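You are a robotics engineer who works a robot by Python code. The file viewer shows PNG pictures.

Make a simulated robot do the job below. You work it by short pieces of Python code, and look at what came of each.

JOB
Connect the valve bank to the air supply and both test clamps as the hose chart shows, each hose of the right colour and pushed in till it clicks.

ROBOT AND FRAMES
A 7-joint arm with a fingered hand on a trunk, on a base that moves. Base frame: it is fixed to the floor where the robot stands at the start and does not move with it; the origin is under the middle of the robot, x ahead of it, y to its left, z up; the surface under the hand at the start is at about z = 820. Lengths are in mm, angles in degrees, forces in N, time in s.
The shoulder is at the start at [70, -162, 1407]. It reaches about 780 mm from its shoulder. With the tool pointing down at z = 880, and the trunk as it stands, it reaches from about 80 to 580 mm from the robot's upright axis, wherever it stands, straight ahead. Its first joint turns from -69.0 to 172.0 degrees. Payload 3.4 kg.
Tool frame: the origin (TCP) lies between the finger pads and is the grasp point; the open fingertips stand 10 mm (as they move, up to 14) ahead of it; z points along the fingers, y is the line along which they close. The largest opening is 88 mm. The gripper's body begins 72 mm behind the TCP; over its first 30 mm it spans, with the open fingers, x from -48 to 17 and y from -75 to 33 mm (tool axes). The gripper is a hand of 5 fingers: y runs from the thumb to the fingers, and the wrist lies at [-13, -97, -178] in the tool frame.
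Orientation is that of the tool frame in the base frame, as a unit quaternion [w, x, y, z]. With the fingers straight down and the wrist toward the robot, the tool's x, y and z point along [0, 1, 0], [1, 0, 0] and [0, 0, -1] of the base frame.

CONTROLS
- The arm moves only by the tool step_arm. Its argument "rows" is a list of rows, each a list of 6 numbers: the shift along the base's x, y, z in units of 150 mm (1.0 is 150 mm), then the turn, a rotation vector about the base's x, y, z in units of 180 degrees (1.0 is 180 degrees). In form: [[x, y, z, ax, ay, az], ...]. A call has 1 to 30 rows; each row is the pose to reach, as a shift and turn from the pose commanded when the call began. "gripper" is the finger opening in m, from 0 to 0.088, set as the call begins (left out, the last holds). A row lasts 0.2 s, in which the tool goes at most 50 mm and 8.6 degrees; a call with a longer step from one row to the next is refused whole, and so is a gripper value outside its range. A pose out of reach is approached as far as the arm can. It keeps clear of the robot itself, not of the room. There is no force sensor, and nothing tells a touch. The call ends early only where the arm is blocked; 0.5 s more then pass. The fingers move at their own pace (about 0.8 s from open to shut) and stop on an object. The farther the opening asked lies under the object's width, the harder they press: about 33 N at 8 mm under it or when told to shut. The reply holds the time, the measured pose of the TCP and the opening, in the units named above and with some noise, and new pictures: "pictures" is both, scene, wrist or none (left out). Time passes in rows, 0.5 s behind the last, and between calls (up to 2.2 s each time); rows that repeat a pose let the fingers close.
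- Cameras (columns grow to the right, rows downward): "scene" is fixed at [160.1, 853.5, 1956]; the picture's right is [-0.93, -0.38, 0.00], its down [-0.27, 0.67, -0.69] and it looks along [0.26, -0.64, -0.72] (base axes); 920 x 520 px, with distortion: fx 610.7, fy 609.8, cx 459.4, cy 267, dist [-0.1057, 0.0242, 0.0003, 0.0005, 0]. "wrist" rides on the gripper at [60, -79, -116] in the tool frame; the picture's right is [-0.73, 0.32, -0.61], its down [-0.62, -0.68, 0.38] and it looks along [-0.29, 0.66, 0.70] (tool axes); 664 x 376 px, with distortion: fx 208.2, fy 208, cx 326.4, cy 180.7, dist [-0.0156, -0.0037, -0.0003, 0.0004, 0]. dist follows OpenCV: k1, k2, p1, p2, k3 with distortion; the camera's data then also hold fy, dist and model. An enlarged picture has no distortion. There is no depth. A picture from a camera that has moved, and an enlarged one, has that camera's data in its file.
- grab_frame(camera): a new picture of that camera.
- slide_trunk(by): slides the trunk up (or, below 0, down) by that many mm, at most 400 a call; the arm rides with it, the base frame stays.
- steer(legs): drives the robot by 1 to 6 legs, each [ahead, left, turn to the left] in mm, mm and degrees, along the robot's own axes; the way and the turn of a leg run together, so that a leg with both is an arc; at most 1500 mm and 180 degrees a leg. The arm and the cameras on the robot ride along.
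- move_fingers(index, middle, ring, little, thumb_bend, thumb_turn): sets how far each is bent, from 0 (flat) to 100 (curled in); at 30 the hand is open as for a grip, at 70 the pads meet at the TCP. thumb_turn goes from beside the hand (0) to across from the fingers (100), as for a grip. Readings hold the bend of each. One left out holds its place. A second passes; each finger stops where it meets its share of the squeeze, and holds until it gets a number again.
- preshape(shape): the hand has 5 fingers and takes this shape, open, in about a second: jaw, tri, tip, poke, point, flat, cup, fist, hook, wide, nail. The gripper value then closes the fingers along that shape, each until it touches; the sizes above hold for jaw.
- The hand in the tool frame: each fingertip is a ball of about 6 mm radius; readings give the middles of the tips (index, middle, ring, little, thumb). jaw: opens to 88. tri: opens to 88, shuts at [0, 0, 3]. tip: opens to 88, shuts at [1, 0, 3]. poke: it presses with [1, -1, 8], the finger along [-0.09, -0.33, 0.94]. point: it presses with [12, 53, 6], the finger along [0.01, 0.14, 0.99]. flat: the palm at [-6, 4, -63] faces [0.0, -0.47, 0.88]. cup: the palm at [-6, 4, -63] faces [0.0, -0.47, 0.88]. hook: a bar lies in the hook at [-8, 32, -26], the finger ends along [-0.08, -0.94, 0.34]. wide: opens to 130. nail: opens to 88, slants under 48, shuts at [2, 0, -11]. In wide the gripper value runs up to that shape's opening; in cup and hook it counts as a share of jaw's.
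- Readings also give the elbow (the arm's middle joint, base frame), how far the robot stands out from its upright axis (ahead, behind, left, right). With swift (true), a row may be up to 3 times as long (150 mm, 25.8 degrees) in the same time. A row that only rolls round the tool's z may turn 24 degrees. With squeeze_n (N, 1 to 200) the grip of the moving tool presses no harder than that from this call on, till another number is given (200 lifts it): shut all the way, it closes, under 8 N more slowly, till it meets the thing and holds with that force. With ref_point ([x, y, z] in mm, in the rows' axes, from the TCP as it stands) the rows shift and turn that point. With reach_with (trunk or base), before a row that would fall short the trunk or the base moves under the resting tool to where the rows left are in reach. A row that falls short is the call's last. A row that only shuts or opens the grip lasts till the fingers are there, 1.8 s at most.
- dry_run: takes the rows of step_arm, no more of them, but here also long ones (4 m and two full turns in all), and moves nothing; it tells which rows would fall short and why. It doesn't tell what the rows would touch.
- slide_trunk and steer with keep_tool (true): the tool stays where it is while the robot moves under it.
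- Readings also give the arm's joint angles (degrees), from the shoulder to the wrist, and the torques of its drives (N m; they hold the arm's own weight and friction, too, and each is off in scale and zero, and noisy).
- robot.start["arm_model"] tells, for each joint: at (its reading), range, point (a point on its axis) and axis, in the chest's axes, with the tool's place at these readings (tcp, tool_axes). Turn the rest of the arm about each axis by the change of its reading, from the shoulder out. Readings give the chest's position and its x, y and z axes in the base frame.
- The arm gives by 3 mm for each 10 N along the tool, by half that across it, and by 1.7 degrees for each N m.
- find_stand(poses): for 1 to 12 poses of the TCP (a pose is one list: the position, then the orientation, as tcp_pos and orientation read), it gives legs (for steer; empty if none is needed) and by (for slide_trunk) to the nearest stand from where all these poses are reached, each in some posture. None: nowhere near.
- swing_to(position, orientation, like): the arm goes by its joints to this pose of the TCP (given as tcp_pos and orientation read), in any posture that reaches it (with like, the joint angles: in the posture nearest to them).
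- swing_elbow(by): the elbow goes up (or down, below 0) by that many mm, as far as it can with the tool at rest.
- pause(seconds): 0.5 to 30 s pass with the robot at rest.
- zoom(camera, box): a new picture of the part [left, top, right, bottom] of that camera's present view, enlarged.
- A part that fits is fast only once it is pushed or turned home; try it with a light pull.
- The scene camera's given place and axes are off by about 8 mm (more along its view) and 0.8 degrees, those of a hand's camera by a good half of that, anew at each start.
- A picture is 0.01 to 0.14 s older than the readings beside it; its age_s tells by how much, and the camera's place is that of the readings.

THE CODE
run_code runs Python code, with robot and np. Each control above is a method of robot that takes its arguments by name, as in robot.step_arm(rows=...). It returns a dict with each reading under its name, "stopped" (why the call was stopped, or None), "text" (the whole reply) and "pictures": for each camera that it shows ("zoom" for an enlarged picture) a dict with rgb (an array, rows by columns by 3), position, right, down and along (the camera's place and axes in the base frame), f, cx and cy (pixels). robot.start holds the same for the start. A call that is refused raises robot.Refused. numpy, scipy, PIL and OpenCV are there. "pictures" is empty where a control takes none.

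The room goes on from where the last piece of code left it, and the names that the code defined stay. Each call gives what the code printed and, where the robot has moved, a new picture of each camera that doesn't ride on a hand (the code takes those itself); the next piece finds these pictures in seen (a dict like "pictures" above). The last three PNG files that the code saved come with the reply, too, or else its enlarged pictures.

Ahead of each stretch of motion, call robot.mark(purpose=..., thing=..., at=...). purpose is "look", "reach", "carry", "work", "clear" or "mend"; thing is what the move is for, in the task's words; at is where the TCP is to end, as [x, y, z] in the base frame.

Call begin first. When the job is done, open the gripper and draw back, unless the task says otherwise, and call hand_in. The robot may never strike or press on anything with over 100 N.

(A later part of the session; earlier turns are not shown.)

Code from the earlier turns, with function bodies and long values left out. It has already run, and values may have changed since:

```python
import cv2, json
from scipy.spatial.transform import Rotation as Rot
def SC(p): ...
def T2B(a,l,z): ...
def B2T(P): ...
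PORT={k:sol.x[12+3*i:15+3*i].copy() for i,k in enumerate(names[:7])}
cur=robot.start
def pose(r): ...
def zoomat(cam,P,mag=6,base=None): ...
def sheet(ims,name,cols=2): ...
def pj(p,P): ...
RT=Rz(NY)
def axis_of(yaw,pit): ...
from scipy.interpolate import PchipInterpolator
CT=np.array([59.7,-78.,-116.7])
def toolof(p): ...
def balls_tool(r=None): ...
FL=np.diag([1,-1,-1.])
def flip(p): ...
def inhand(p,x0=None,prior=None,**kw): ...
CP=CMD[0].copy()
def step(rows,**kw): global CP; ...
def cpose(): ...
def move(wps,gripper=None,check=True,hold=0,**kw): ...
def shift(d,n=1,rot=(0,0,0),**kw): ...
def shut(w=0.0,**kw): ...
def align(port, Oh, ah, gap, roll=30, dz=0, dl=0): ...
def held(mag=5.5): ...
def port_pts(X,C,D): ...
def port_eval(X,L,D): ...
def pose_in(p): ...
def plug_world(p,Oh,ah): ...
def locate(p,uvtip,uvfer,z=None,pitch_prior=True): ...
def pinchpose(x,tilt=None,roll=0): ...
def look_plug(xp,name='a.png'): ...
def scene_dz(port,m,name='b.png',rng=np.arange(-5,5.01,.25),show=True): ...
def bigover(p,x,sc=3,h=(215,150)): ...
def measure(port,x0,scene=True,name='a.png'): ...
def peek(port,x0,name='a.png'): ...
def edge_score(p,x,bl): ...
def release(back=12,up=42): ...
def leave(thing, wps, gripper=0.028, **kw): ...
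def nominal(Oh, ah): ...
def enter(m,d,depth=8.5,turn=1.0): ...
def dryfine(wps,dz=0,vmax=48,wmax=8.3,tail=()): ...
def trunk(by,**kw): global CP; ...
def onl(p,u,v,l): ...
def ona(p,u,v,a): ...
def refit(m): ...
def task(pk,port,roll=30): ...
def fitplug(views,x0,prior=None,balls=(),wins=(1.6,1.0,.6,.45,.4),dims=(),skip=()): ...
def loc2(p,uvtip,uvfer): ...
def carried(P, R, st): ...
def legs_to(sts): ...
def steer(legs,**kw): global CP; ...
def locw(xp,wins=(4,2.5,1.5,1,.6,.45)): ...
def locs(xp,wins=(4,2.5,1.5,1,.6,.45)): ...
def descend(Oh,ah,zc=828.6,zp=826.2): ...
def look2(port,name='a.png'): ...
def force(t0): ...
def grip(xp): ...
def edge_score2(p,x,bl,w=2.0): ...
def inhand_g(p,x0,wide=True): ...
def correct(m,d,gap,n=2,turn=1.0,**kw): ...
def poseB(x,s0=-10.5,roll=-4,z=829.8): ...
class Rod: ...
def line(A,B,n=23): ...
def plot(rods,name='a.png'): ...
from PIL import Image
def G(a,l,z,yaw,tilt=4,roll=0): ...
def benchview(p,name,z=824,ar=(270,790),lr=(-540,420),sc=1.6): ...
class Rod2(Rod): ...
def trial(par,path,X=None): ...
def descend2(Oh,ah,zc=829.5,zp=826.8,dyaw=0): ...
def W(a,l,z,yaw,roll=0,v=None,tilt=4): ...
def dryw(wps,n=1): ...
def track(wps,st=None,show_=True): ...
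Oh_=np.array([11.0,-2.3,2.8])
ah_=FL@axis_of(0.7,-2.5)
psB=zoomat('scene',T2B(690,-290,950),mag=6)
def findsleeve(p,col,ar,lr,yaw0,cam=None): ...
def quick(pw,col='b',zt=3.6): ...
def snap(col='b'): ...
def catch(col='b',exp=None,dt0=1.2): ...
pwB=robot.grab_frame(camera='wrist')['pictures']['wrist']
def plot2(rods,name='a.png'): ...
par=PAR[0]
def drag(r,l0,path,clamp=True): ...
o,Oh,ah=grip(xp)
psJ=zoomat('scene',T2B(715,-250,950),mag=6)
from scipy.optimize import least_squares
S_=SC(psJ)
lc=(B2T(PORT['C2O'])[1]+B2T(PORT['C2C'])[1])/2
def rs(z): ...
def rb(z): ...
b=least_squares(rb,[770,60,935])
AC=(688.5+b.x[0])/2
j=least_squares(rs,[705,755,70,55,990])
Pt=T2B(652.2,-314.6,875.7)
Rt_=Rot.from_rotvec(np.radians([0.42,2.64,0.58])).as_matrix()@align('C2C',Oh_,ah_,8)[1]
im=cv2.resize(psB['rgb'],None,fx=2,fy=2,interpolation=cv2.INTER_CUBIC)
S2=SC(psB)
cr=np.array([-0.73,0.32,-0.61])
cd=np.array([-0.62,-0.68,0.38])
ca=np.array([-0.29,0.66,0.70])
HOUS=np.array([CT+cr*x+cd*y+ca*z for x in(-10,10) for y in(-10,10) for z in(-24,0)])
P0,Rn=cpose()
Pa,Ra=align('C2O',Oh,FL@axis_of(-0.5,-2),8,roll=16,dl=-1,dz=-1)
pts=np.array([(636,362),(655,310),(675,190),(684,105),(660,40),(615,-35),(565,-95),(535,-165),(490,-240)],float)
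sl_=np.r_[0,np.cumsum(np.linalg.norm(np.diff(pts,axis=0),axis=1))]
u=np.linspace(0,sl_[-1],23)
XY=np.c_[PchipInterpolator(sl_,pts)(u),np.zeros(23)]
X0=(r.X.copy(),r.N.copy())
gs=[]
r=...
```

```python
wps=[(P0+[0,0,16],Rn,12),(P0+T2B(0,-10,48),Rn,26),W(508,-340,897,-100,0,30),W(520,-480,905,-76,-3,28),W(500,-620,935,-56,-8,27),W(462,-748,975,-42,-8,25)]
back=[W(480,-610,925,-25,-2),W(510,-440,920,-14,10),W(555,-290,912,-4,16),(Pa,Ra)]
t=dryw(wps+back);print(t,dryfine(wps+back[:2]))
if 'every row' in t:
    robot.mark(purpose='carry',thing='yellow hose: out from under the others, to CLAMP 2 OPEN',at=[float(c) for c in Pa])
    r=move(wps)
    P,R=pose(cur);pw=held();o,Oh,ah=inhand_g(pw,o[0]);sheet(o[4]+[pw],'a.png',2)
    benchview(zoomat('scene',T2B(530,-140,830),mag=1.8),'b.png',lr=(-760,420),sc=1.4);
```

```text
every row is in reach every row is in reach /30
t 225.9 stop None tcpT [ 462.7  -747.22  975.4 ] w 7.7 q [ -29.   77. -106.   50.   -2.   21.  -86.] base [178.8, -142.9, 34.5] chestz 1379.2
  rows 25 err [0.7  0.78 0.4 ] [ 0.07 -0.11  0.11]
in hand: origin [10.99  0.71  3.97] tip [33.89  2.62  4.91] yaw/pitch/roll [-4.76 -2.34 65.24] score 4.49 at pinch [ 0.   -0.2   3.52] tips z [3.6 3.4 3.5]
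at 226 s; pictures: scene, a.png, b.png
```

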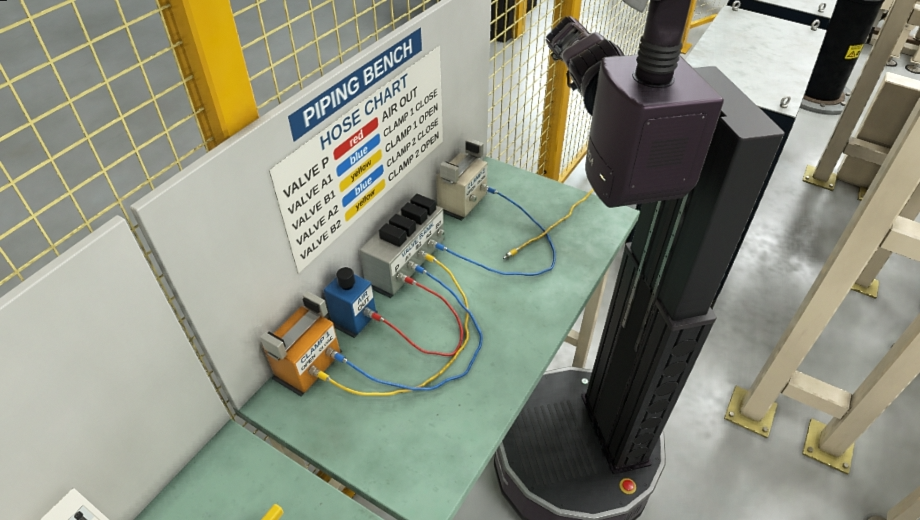

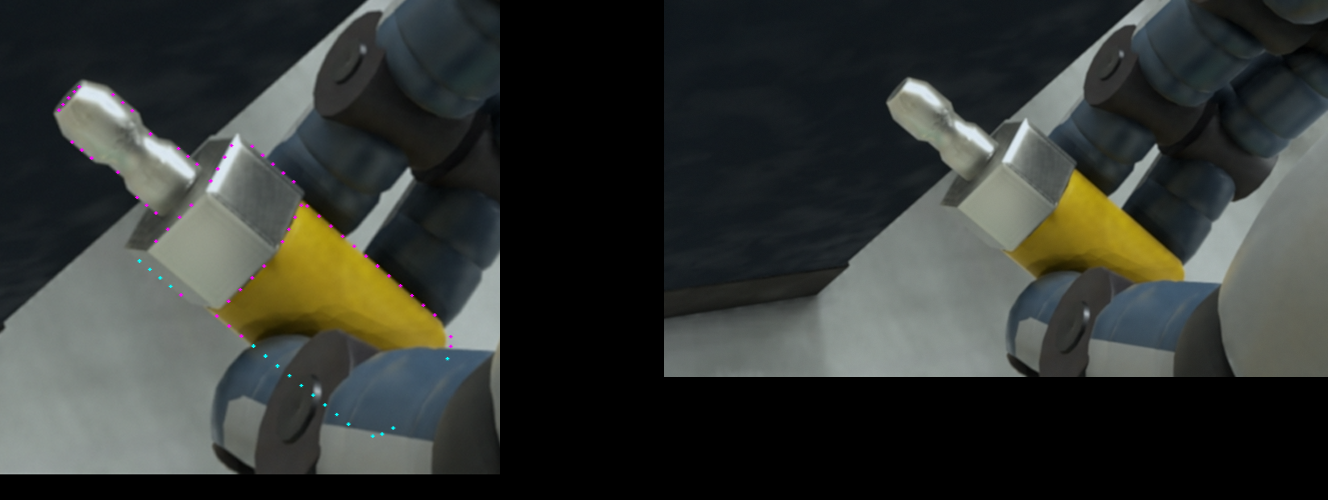

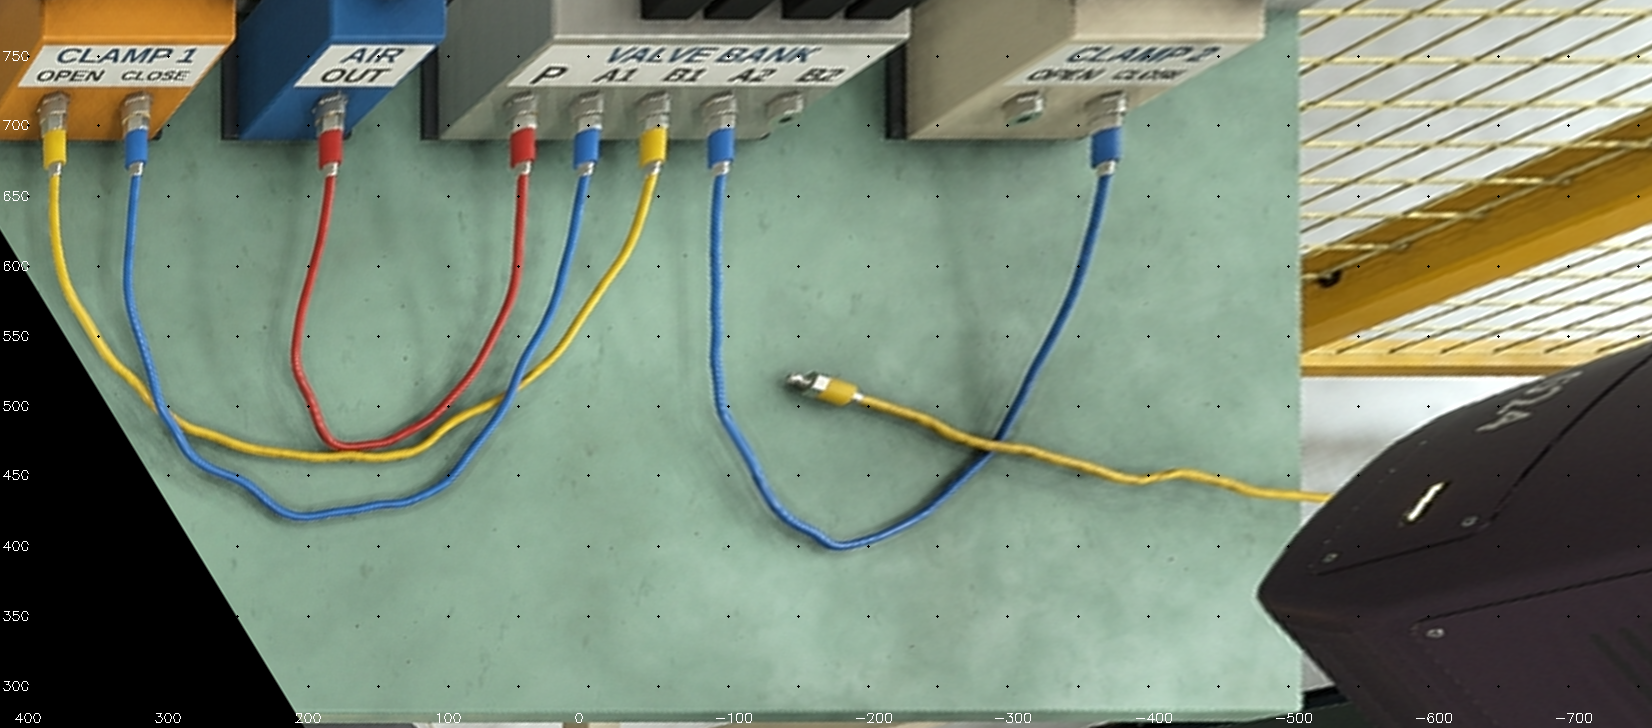

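```python
Oh_=np.array([11.0,0.4,3.3]);ah_=FL@axis_of(-2.5,-1.5)
Pa,Ra=align('C2O',Oh_,ah_,9,roll=16,dl=0,dz=-1);print(B2T(Pa))
back=[W(480,-610,930,-27,-4,30),W(505,-440,920,-14,8,30),W(550,-300,912,-4,14,28),(Pa+T2B(-34,-2,6),Ra,24),(Pa,Ra,14)]
print(dryfine(back))
r=move(back)
if r:
    tA=cur['time_s'];pA=zoomat('scene',T2B(530,-140,830),mag=1.8)
    m=measure('C2O',o[0]);m=refit(m)
    benchview(pA,'b.png',lr=(-760,420),sc=1.4);print(findsleeve(pA,'y',(440,620),(-230,-70),10))
```

```text
[ 630.22 -258.29  877.41]
every row is in reach /22
t 232.7 stop None tcpT [ 630.24 -259.29  877.2 ] w 7.1 q [   5.   76.  -63.  106. -136.   64.   -1.] base [178.8, -142.9, 34.5] chestz 1378.5
  rows 24 err [ 0.02 -0.99 -0.21] [ 0.04 -0.08 -0.26]
in hand: origin [11.   -0.18  3.39] tip [33.98  0.42  4.02] yaw/pitch/roll [-1.5  -1.57 69.47] score 3.6 at pinch [ 0.   -0.47  3.09] tips z [3.1 3.4 3.5]
wrist: port [ 672.56 -258.01  872.32] cost 8.7 | tip-port [-8.43  1.4   1.83] known height [-8.69  0.43 -1.39] yaw,pitch [0.62 0.4 ]
scene: tip nearer to the wrist camera by 3.0 -> tip-port [-8.46  1.3   1.48] score 2.61 1.81
refit [11.94 -0.92  2.16] [ 0.26  1.55 66.59] cost 29.3 at pinch [ 0.   -0.87  2.49] tip-port [-7.87  1.16  1.43] yaw,pitch [1.44 3.88]
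(array([ 543.03, -121.91,   13.88]), 0.918934166431427)
at 233 s; pictures: scene, a.png, b.png
```

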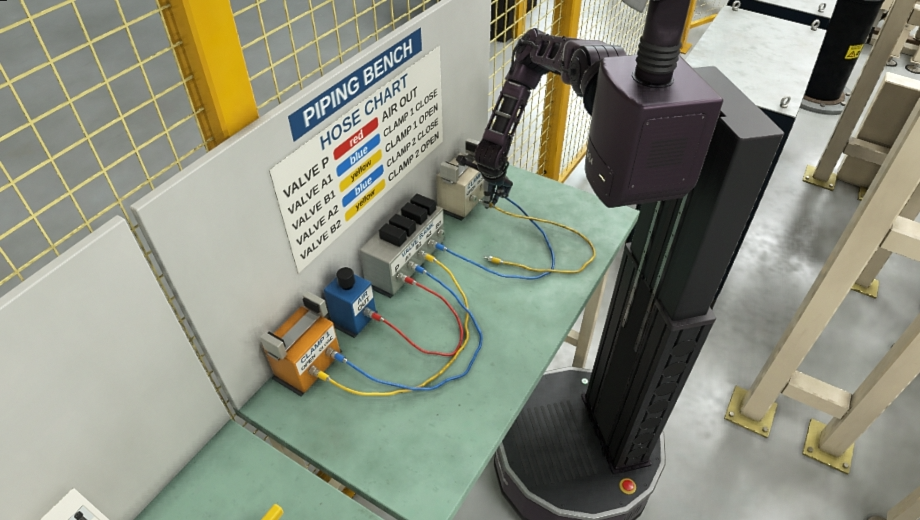

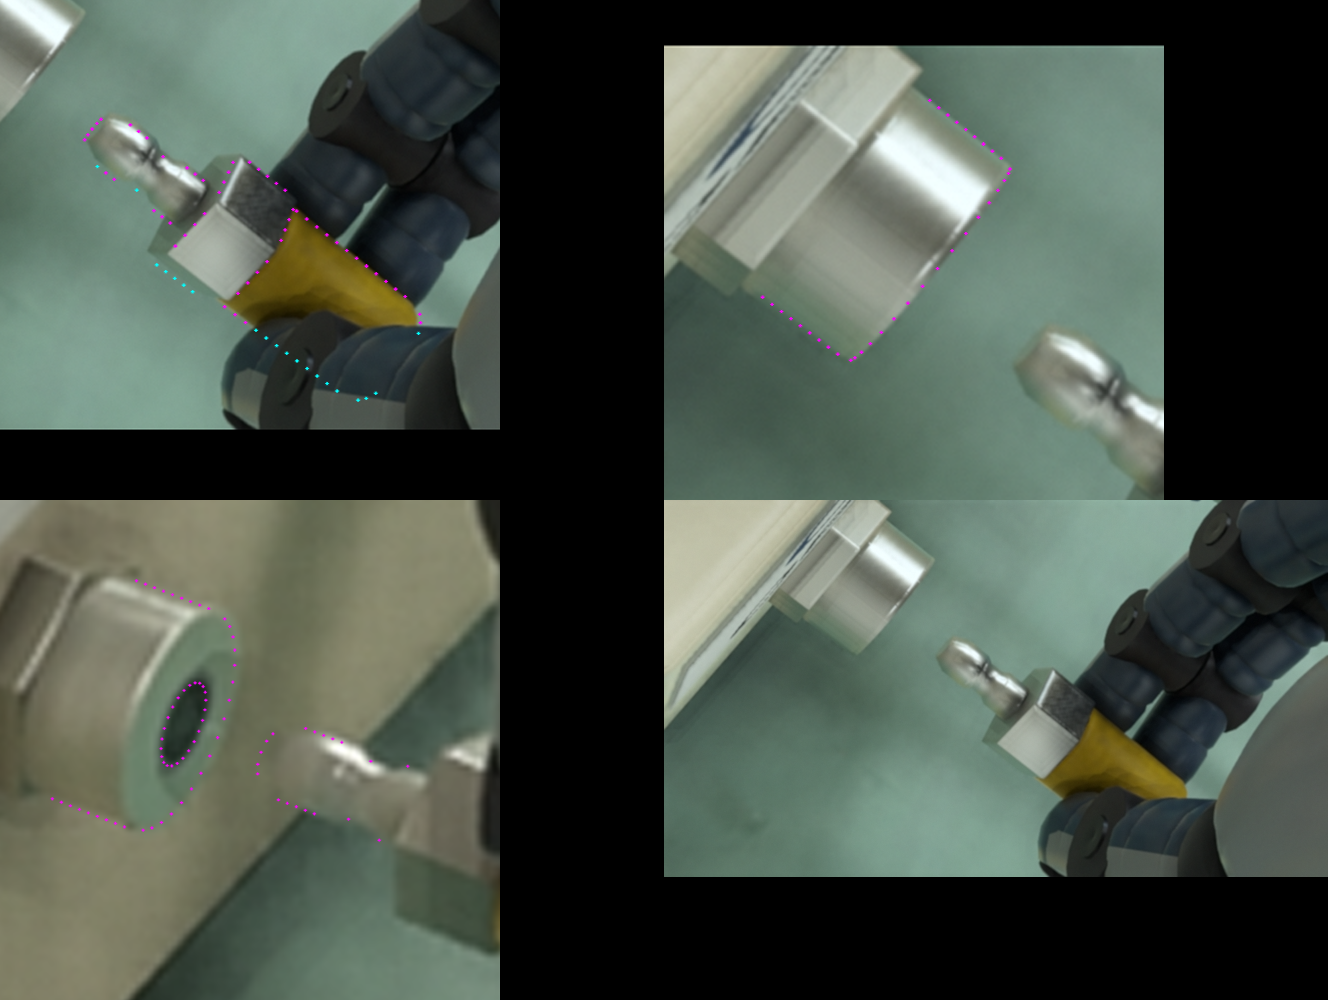

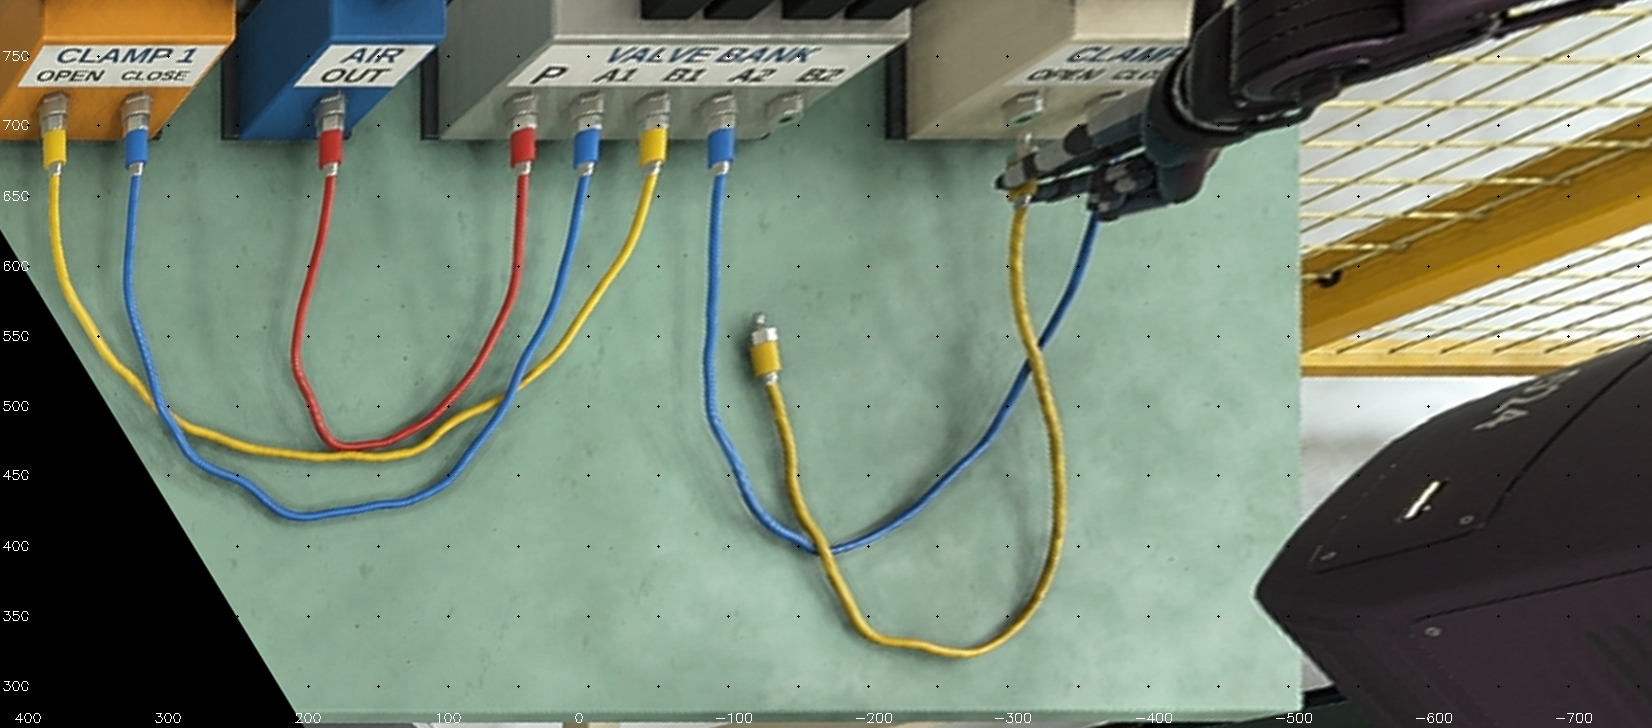

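```python
robot.mark(purpose='work',thing='yellow plug into CLAMP 2 OPEN',at=[float(c) for c in CP+T2B(23,-1,-1.4)])
correct(m,m['d']-T2B(0,.15,0),3.0,turn=0.0)
m=measure('C2O',m['o'][0]);m=refit(m)
Image.fromarray(np.vstack([cv2.resize(m['pw']['rgb'],None,fx=2,fy=2,interpolation=cv2.INTER_CUBIC)])).save('b.png')
print(findsleeve(zoomat('scene',T2B(540,-120,827),mag=4),'y',(440,620),(-230,-70),10))
```

```text
shift [ 4.87 -1.01 -1.43] turn [ 0.  0. -0.]
t 233.6 stop None tcpT [ 634.02 -260.1   875.8 ] w 7.1 q [   5.   75.  -63.  104. -136.   64.   -2.] base [178.8, -142.9, 34.5] chestz 1378.5
in hand: origin [11.03 -0.22  3.35] tip [34.01  0.32  3.96] yaw/pitch/roll [-1.36 -1.52 69.73] score 3.42 at pinch [ 0.   -0.48  3.06] tips z [3.1 3.4 3.5]
wrist: port [ 673.96 -257.24  873.26] cost 7.6 | tip-port [-3.85  0.21 -0.1 ] known height [-4.11 -0.46 -2.37] yaw,pitch [0.77 0.45]
scene: tip nearer to the wrist camera by 2.25 -> tip-port [-3.86  0.17 -0.23] score 2.72 2.08
refit [11.72 -0.62  2.57] [ 0.11  1.33 66.26] cost 25.6 at pinch [ 0.   -0.6   2.84] tip-port [-3.5  -0.03 -0.22] yaw,pitch [1.38 3.59]
(array([ 542.53, -121.72,   13.85]), 0.9158255457878113)
at 234 s; pictures: scene, a.png, b.png
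```

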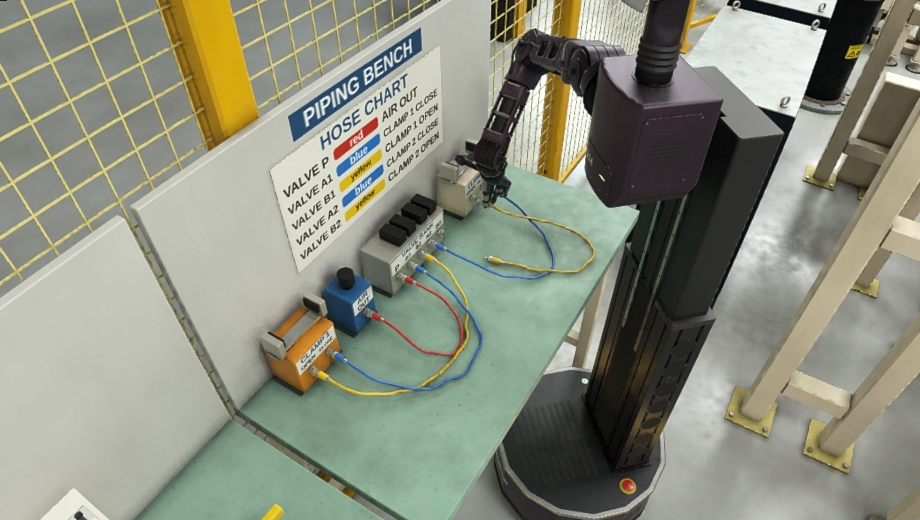

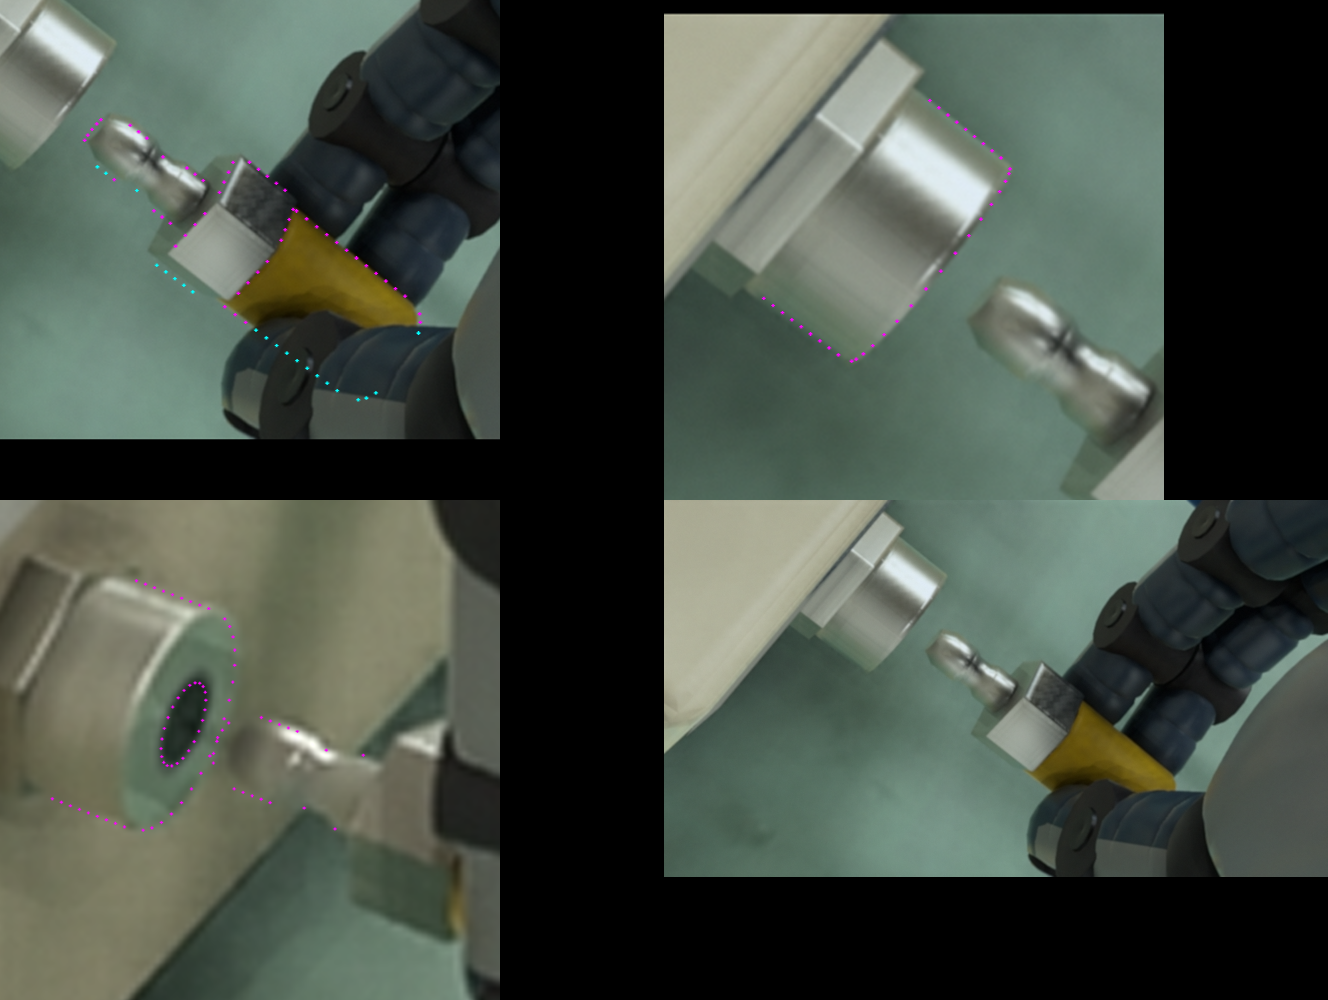

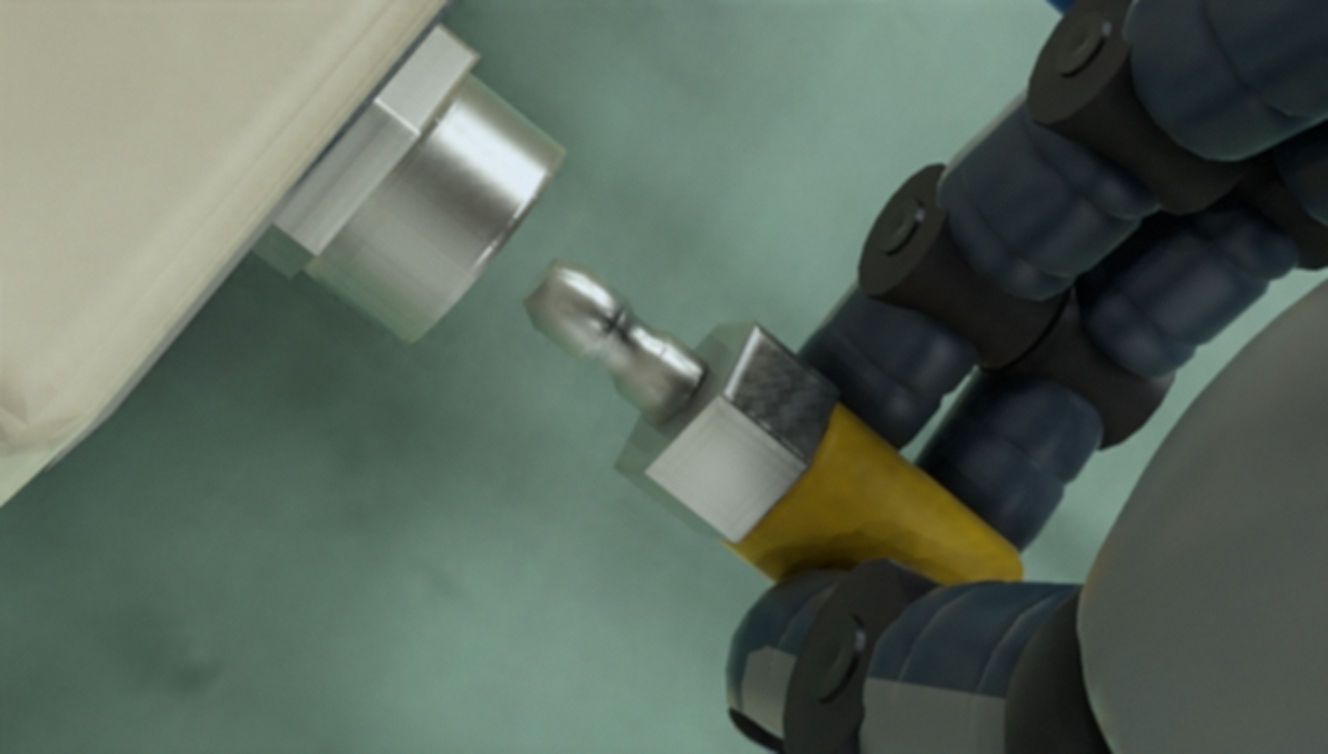

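```python
T0q=np.array(cur['joint torques'])
step([list(T2B(k,0.4,0.2)/150)+[0,0,0] for k in(3.5,7.5,11)])
print(findsleeve(zoomat('scene',T2B(540,-120,827),mag=4),'y',(440,620),(-230,-70),10))
look2('C2O');force(T0q)
```

```text
t 234.7 stop None tcpT [ 643.87 -258.42  876.  ] w 7.1 q [   6.   75.  -63.  103. -134.   64.   -5.] base [178.7, -142.9, 34.5] chestz 1377.5
(array([ 542.49, -121.9 ,   13.29]), 0.9155058264732361)
[[6.4, 9.7, 3.1], [-6.9, 10.4, 3.4], [-0.1, -10.4, 3.0]] [4.24, 10.5, 3.83, 1.1, -0.54, 0.14, -0.01] cmd [ 646.09 -258.91  876.18] cam [ 643.69 -257.09  875.54]
force on the work (a,l,z) [ 3.2  0.9 -1.2]
at 235 s; pictures: scene, a.png
```

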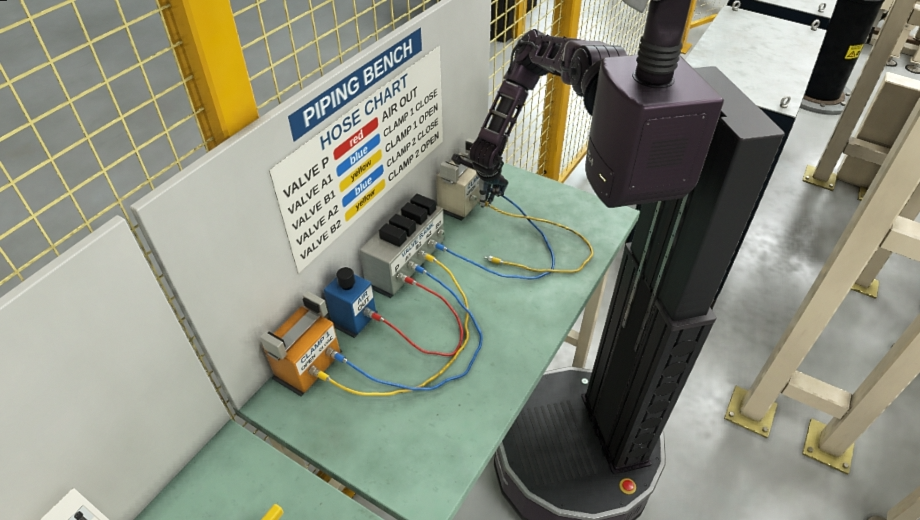

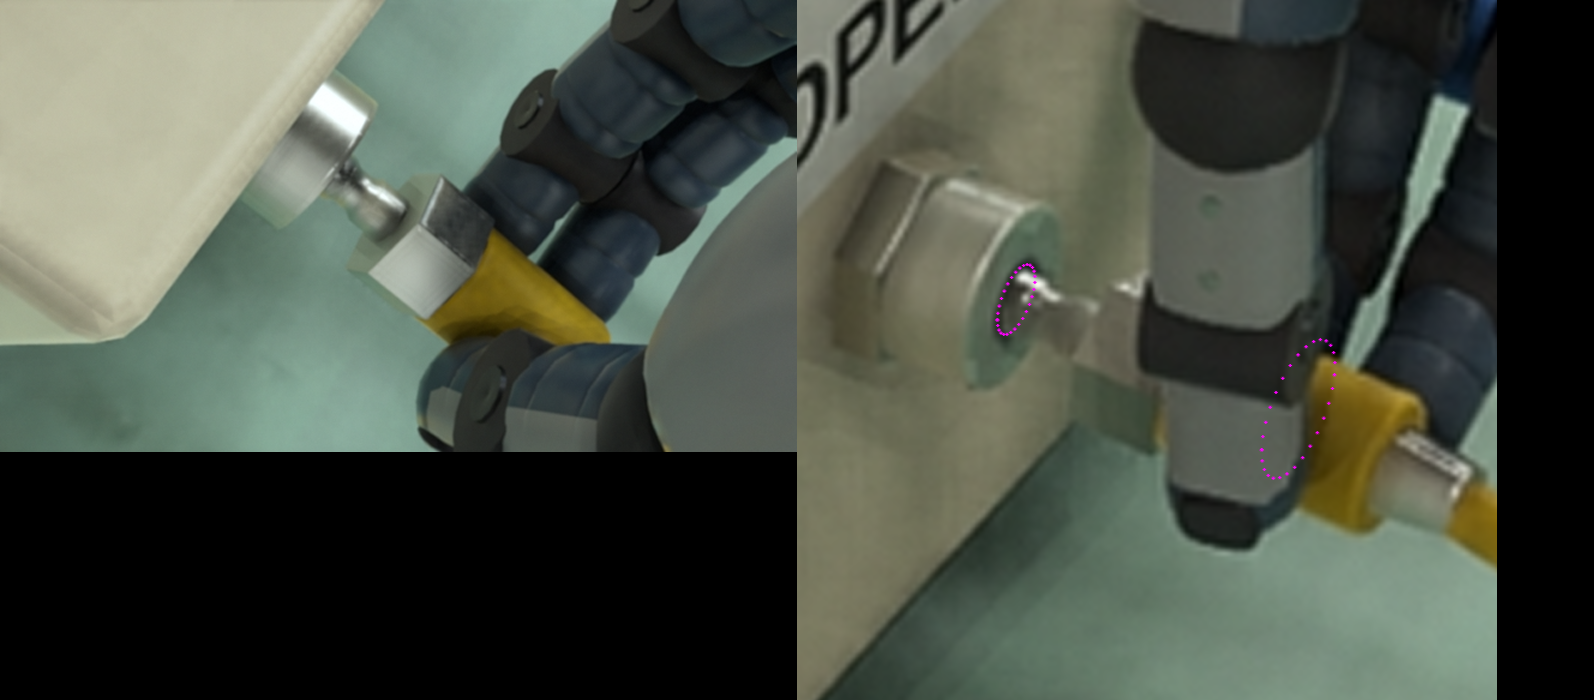

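```python
shift(T2B(19,0,0.6),5,squeeze_n=27,gripper=0.0)
print(findsleeve(zoomat('scene',T2B(540,-120,827),mag=4),'y',(440,620),(-230,-70),10))
look2('C2O');force(T0q)
pwA=robot.grab_frame(camera='wrist')['pictures']['wrist'];Image.fromarray(zoomat('wrist',PORT['C2C']+T2B(-25,15,0),mag=2.5,base=pwA)['rgb']).resize((1328,752),Image.BICUBIC).save('b.png')
```

```text
t 236.2 stop None tcpT [ 656.66 -259.21  876.3 ] w 4.8 q [   8.   75.  -62.   99. -132.   63.   -9.] base [178.7, -142.9, 34.5] chestz 1378.1
(array([ 542.37, -121.71,   13.15]), 0.9158429503440857)
[[6.4, 9.7, 3.1], [-8.4, 9.6, 4.0], [-8.1, -8.9, 1.8]] [8.47, 14.54, 7.56, -1.33, -2.49, -0.56, 0.23] cmd [ 665.09 -258.91  876.78] cam [ 655.89 -259.83  875.47]
force on the work (a,l,z) [14.7  2.  -1. ]
at 236 s; pictures: scene, a.png, b.png
```

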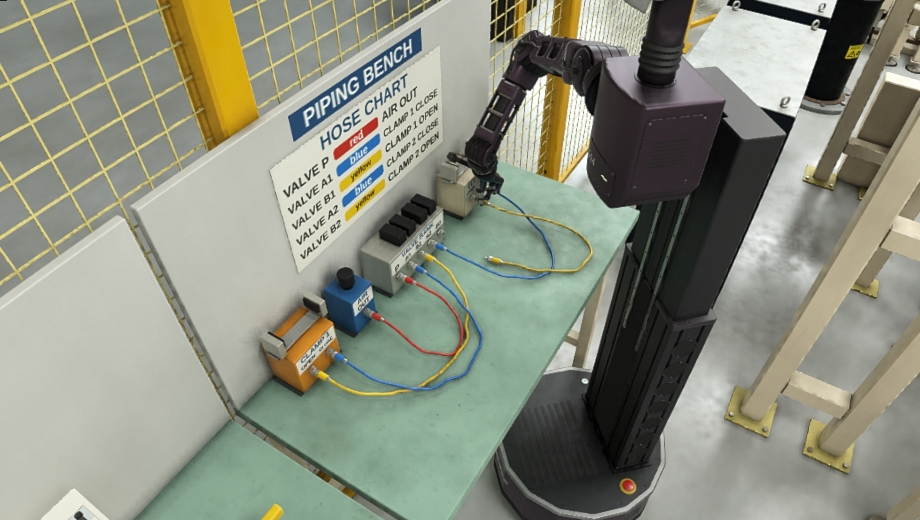

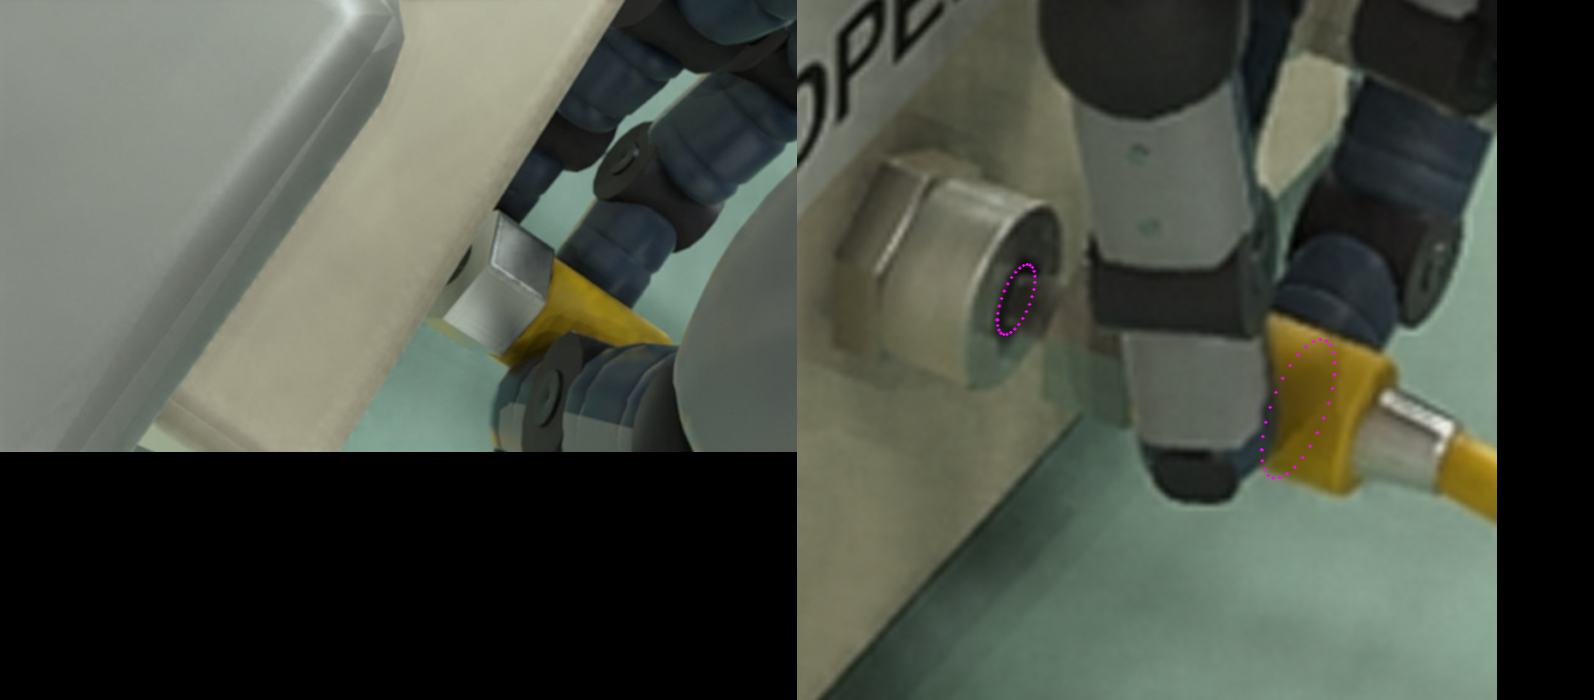

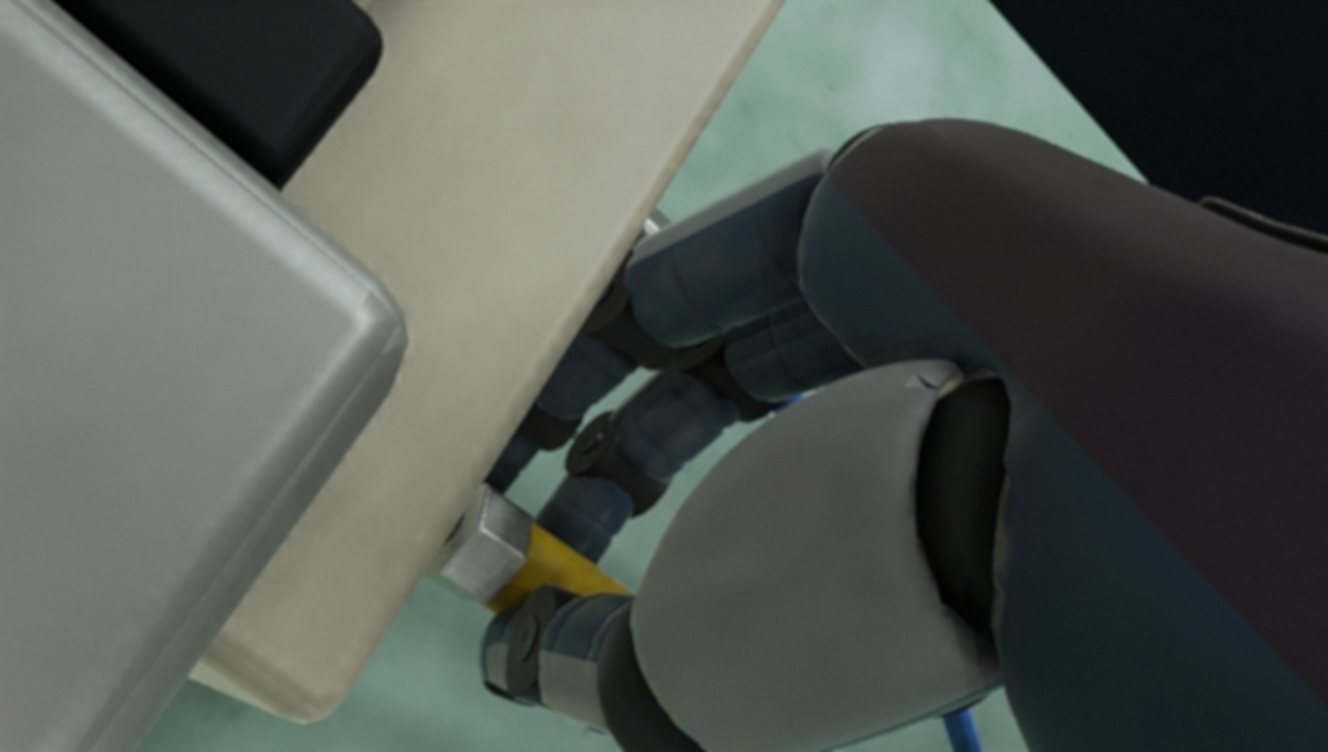

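```python
robot.mark(purpose='mend',thing='yellow plug in CLAMP 2 OPEN: grip anew to push it home',at=[float(c) for c in CP+T2B(-20,0,-1.5)])
shift(T2B(-10.5,0,0),2);print(cur['fingertips']);force(T0q)
step([list(T2B(*k)/150)+[0,0,0] for k in((-1,0,0),(-5,0,-.7),(-10,0,-1.4))],gripper=0.020)
look2('C2O');force(T0q)
P,R=pose(cur);pw=held();at=FL@R.T@RT[:,0]
o,Oh,ah=inhand(pw,np.r_[FL@np.array([12.,0,2.5]),np.degrees(np.arctan2(at[1],at[0])),np.degrees(np.arcsin(at[2])),6]);sheet(o[4]+[pw],'b.png',2)
print('origin',B2T(P+R@Oh),'axis',B2T(R@ah),'port',B2T(PORT['C2O']))
```

```text
t 237.3 stop None tcpT [ 653.99 -259.63  877.3 ] w 5.0 q [   7.   75.  -62.  101. -133.   64.   -7.] base [179.0, -142.9, 34.6] chestz 1379.8
[[8.4, 10.8, 3.1], [-7.8, 9.4, 2.7], [-21.3, -3.8, -55.1], [-30.4, -4.7, -58.5], [-3.7, -10.6, 2.3]]
force on the work (a,l,z) [ 1.6  1.4 -1.5]
t 238.4 stop None tcpT [ 644.32 -258.04  874.7 ] w 21.3 q [   6.   75.  -63.  103. -135.   64.   -4.] base [178.7, -142.9, 34.5] chestz 1379.7
[[6.8, 16.1, 3.1], [-7.7, 17.2, 4.3], [-0.8, -17.4, 2.1]] [2.12, 10.24, 2.52, 1.51, 0.05, 0.26, -0.12] cmd [ 644.59 -258.91  875.38] cam [ 643.75 -256.39  875.61]
force on the work (a,l,z) [ 0.  -0.3 -1.9]
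in tool: origin [14.05  1.04  1.33] tip [37.05  1.07  1.06] yaw/pitch/roll [-0.07  0.68  7.25] cost 9.9 sd [0.19 0.24 0.37 0.27 0.37 1.13]
origin [ 658.43 -258.28  873.69] axis [1.   0.02 0.05] port [ 673.31 -257.38  875.54]
at 238 s; pictures: scene, a.png, b.png
```

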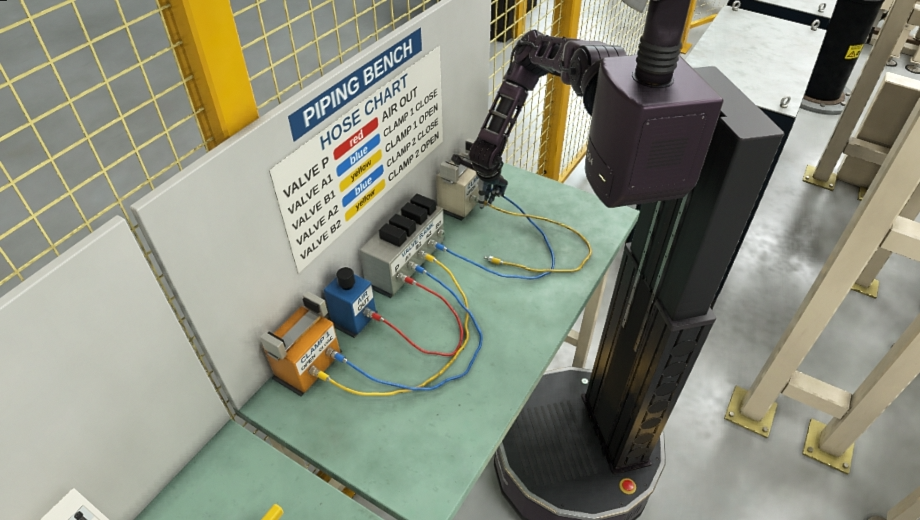

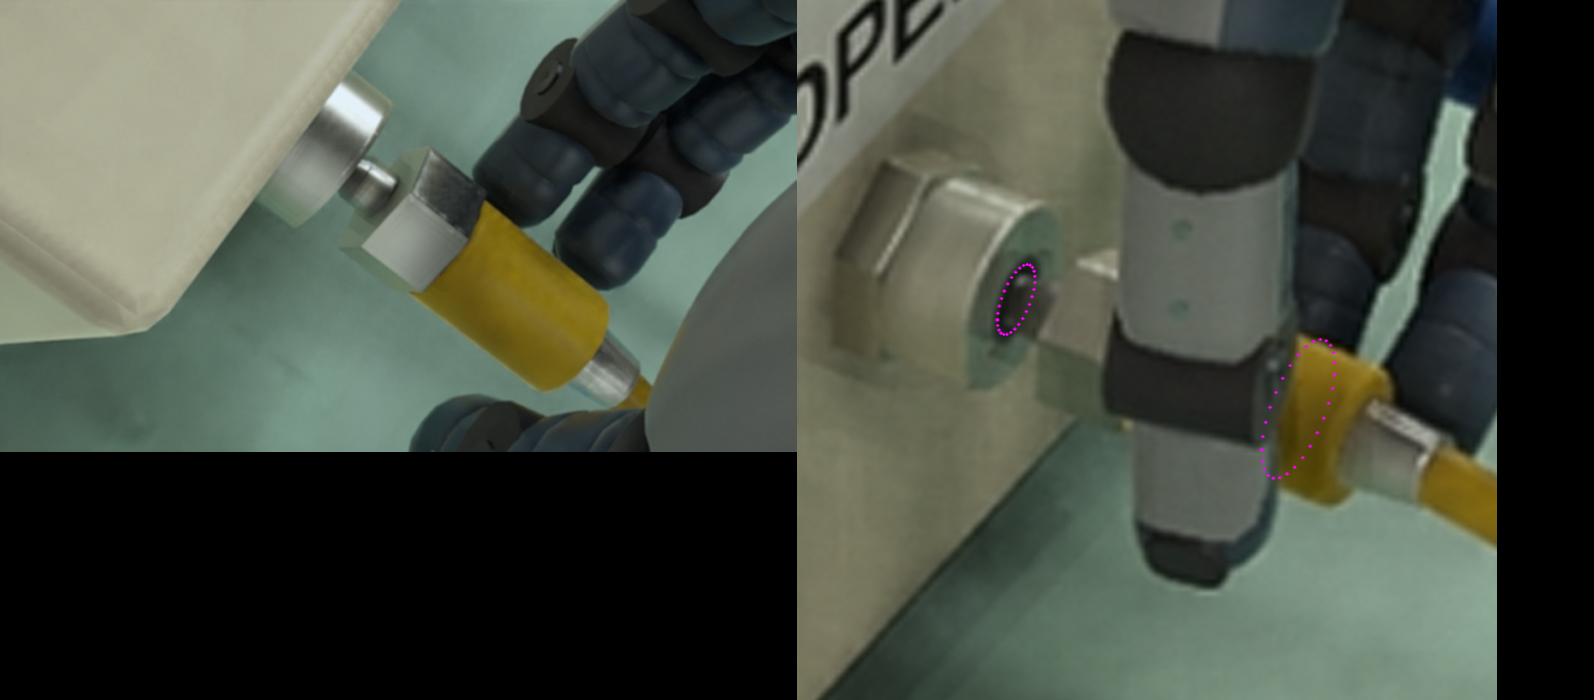

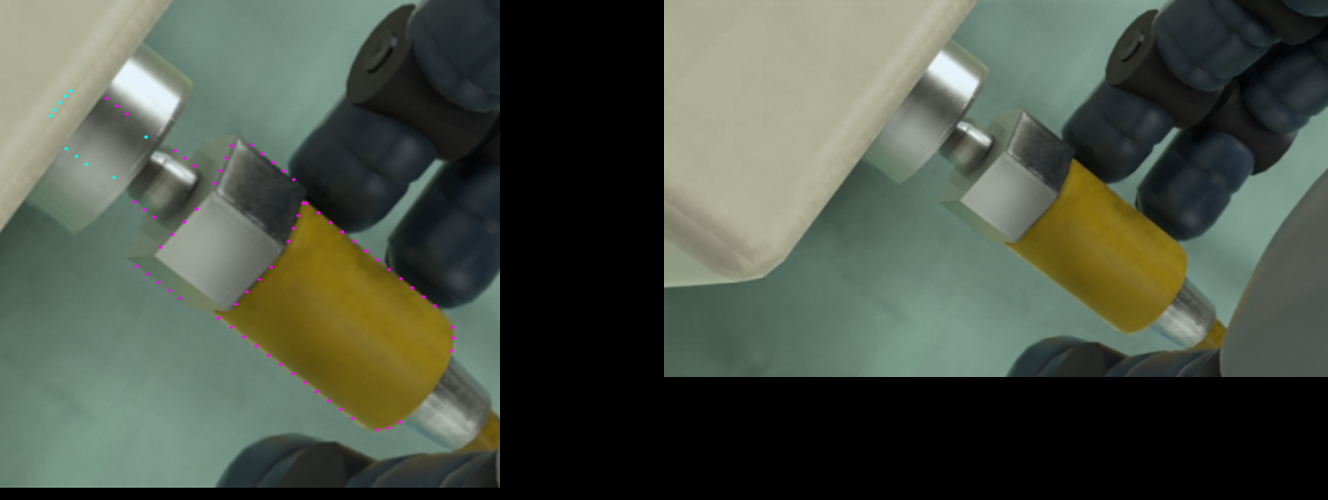

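```python
shift(T2B(1.2,-0.9,1.0),1)
shut(squeeze_n=14)
P,R=pose(cur);pw=held();o,Oh,ah=inhand_g(pw,o[0]);sheet(o[4]+[pw],'b.png',2)
zp_=(Oh-ah*Oh[0]/ah[0])[2]
if 0.3<zp_<3.3 and 11<Oh[0]<14.5:
    robot.mark(purpose='work',thing='yellow plug into CLAMP 2 OPEN',at=[float(c) for c in CP+T2B(8,0,1)])
    step([list(T2B(k,0,min(k/4,1)*.8)/150)+[0,0,0] for k in(0,3,7,11,14.5,17.5)],squeeze_n=31,gripper=0.0)
    look2('C2O');force(T0q)
```

```text
t 239.2 stop None tcpT [ 644.7  -258.49  875.8 ] w 21.3 q [   6.   75.  -63.  103. -134.   64.   -4.] base [178.7, -142.9, 34.5] chestz 1379.7
t 240.5 stop None tcpT [ 644.68 -258.39  875.7 ] w 9.2 q [   6.   75.  -63.  103. -134.   64.   -4.] base [178.8, -142.9, 34.5] chestz 1379.8
[66.0, 67.0, 98.0, 99.0, 65.0, 100.0] [[6.9, 10.0, 2.9], [-8.1, 9.9, 2.5], [-20.8, -6.2, -50.0], [-29.6, -7.0, -54.7], [-0.3, -11.3, 2.4]]
in hand: origin [13.08 -0.17  2.15] tip [36.07  0.24  2.13] yaw/pitch/roll [-1.03  0.04  7.62] score 3.36 at pinch [ 0.   -0.41  2.16] tips z [2.9 2.5 2.4]
t 242.0 stop None tcpT [ 650.81 -261.26  876.6 ] w 5.5 q [   7.   75.  -62.  100. -132.   64.   -8.] base [178.5, -142.9, 34.5] chestz 1379.3
[[7.5, 9.1, 3.4], [-6.8, 10.0, 3.5], [-3.7, -9.8, 2.1]] [11.76, 15.91, 10.84, -2.77, -3.48, -0.74, 0.34] cmd [ 663.29 -259.81  877.18] cam [ 651.87 -258.6   875.48]
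force on the work (a,l,z) [21.4  3.2  0.3]
at 242 s; pictures: scene, b.png, a.png
```

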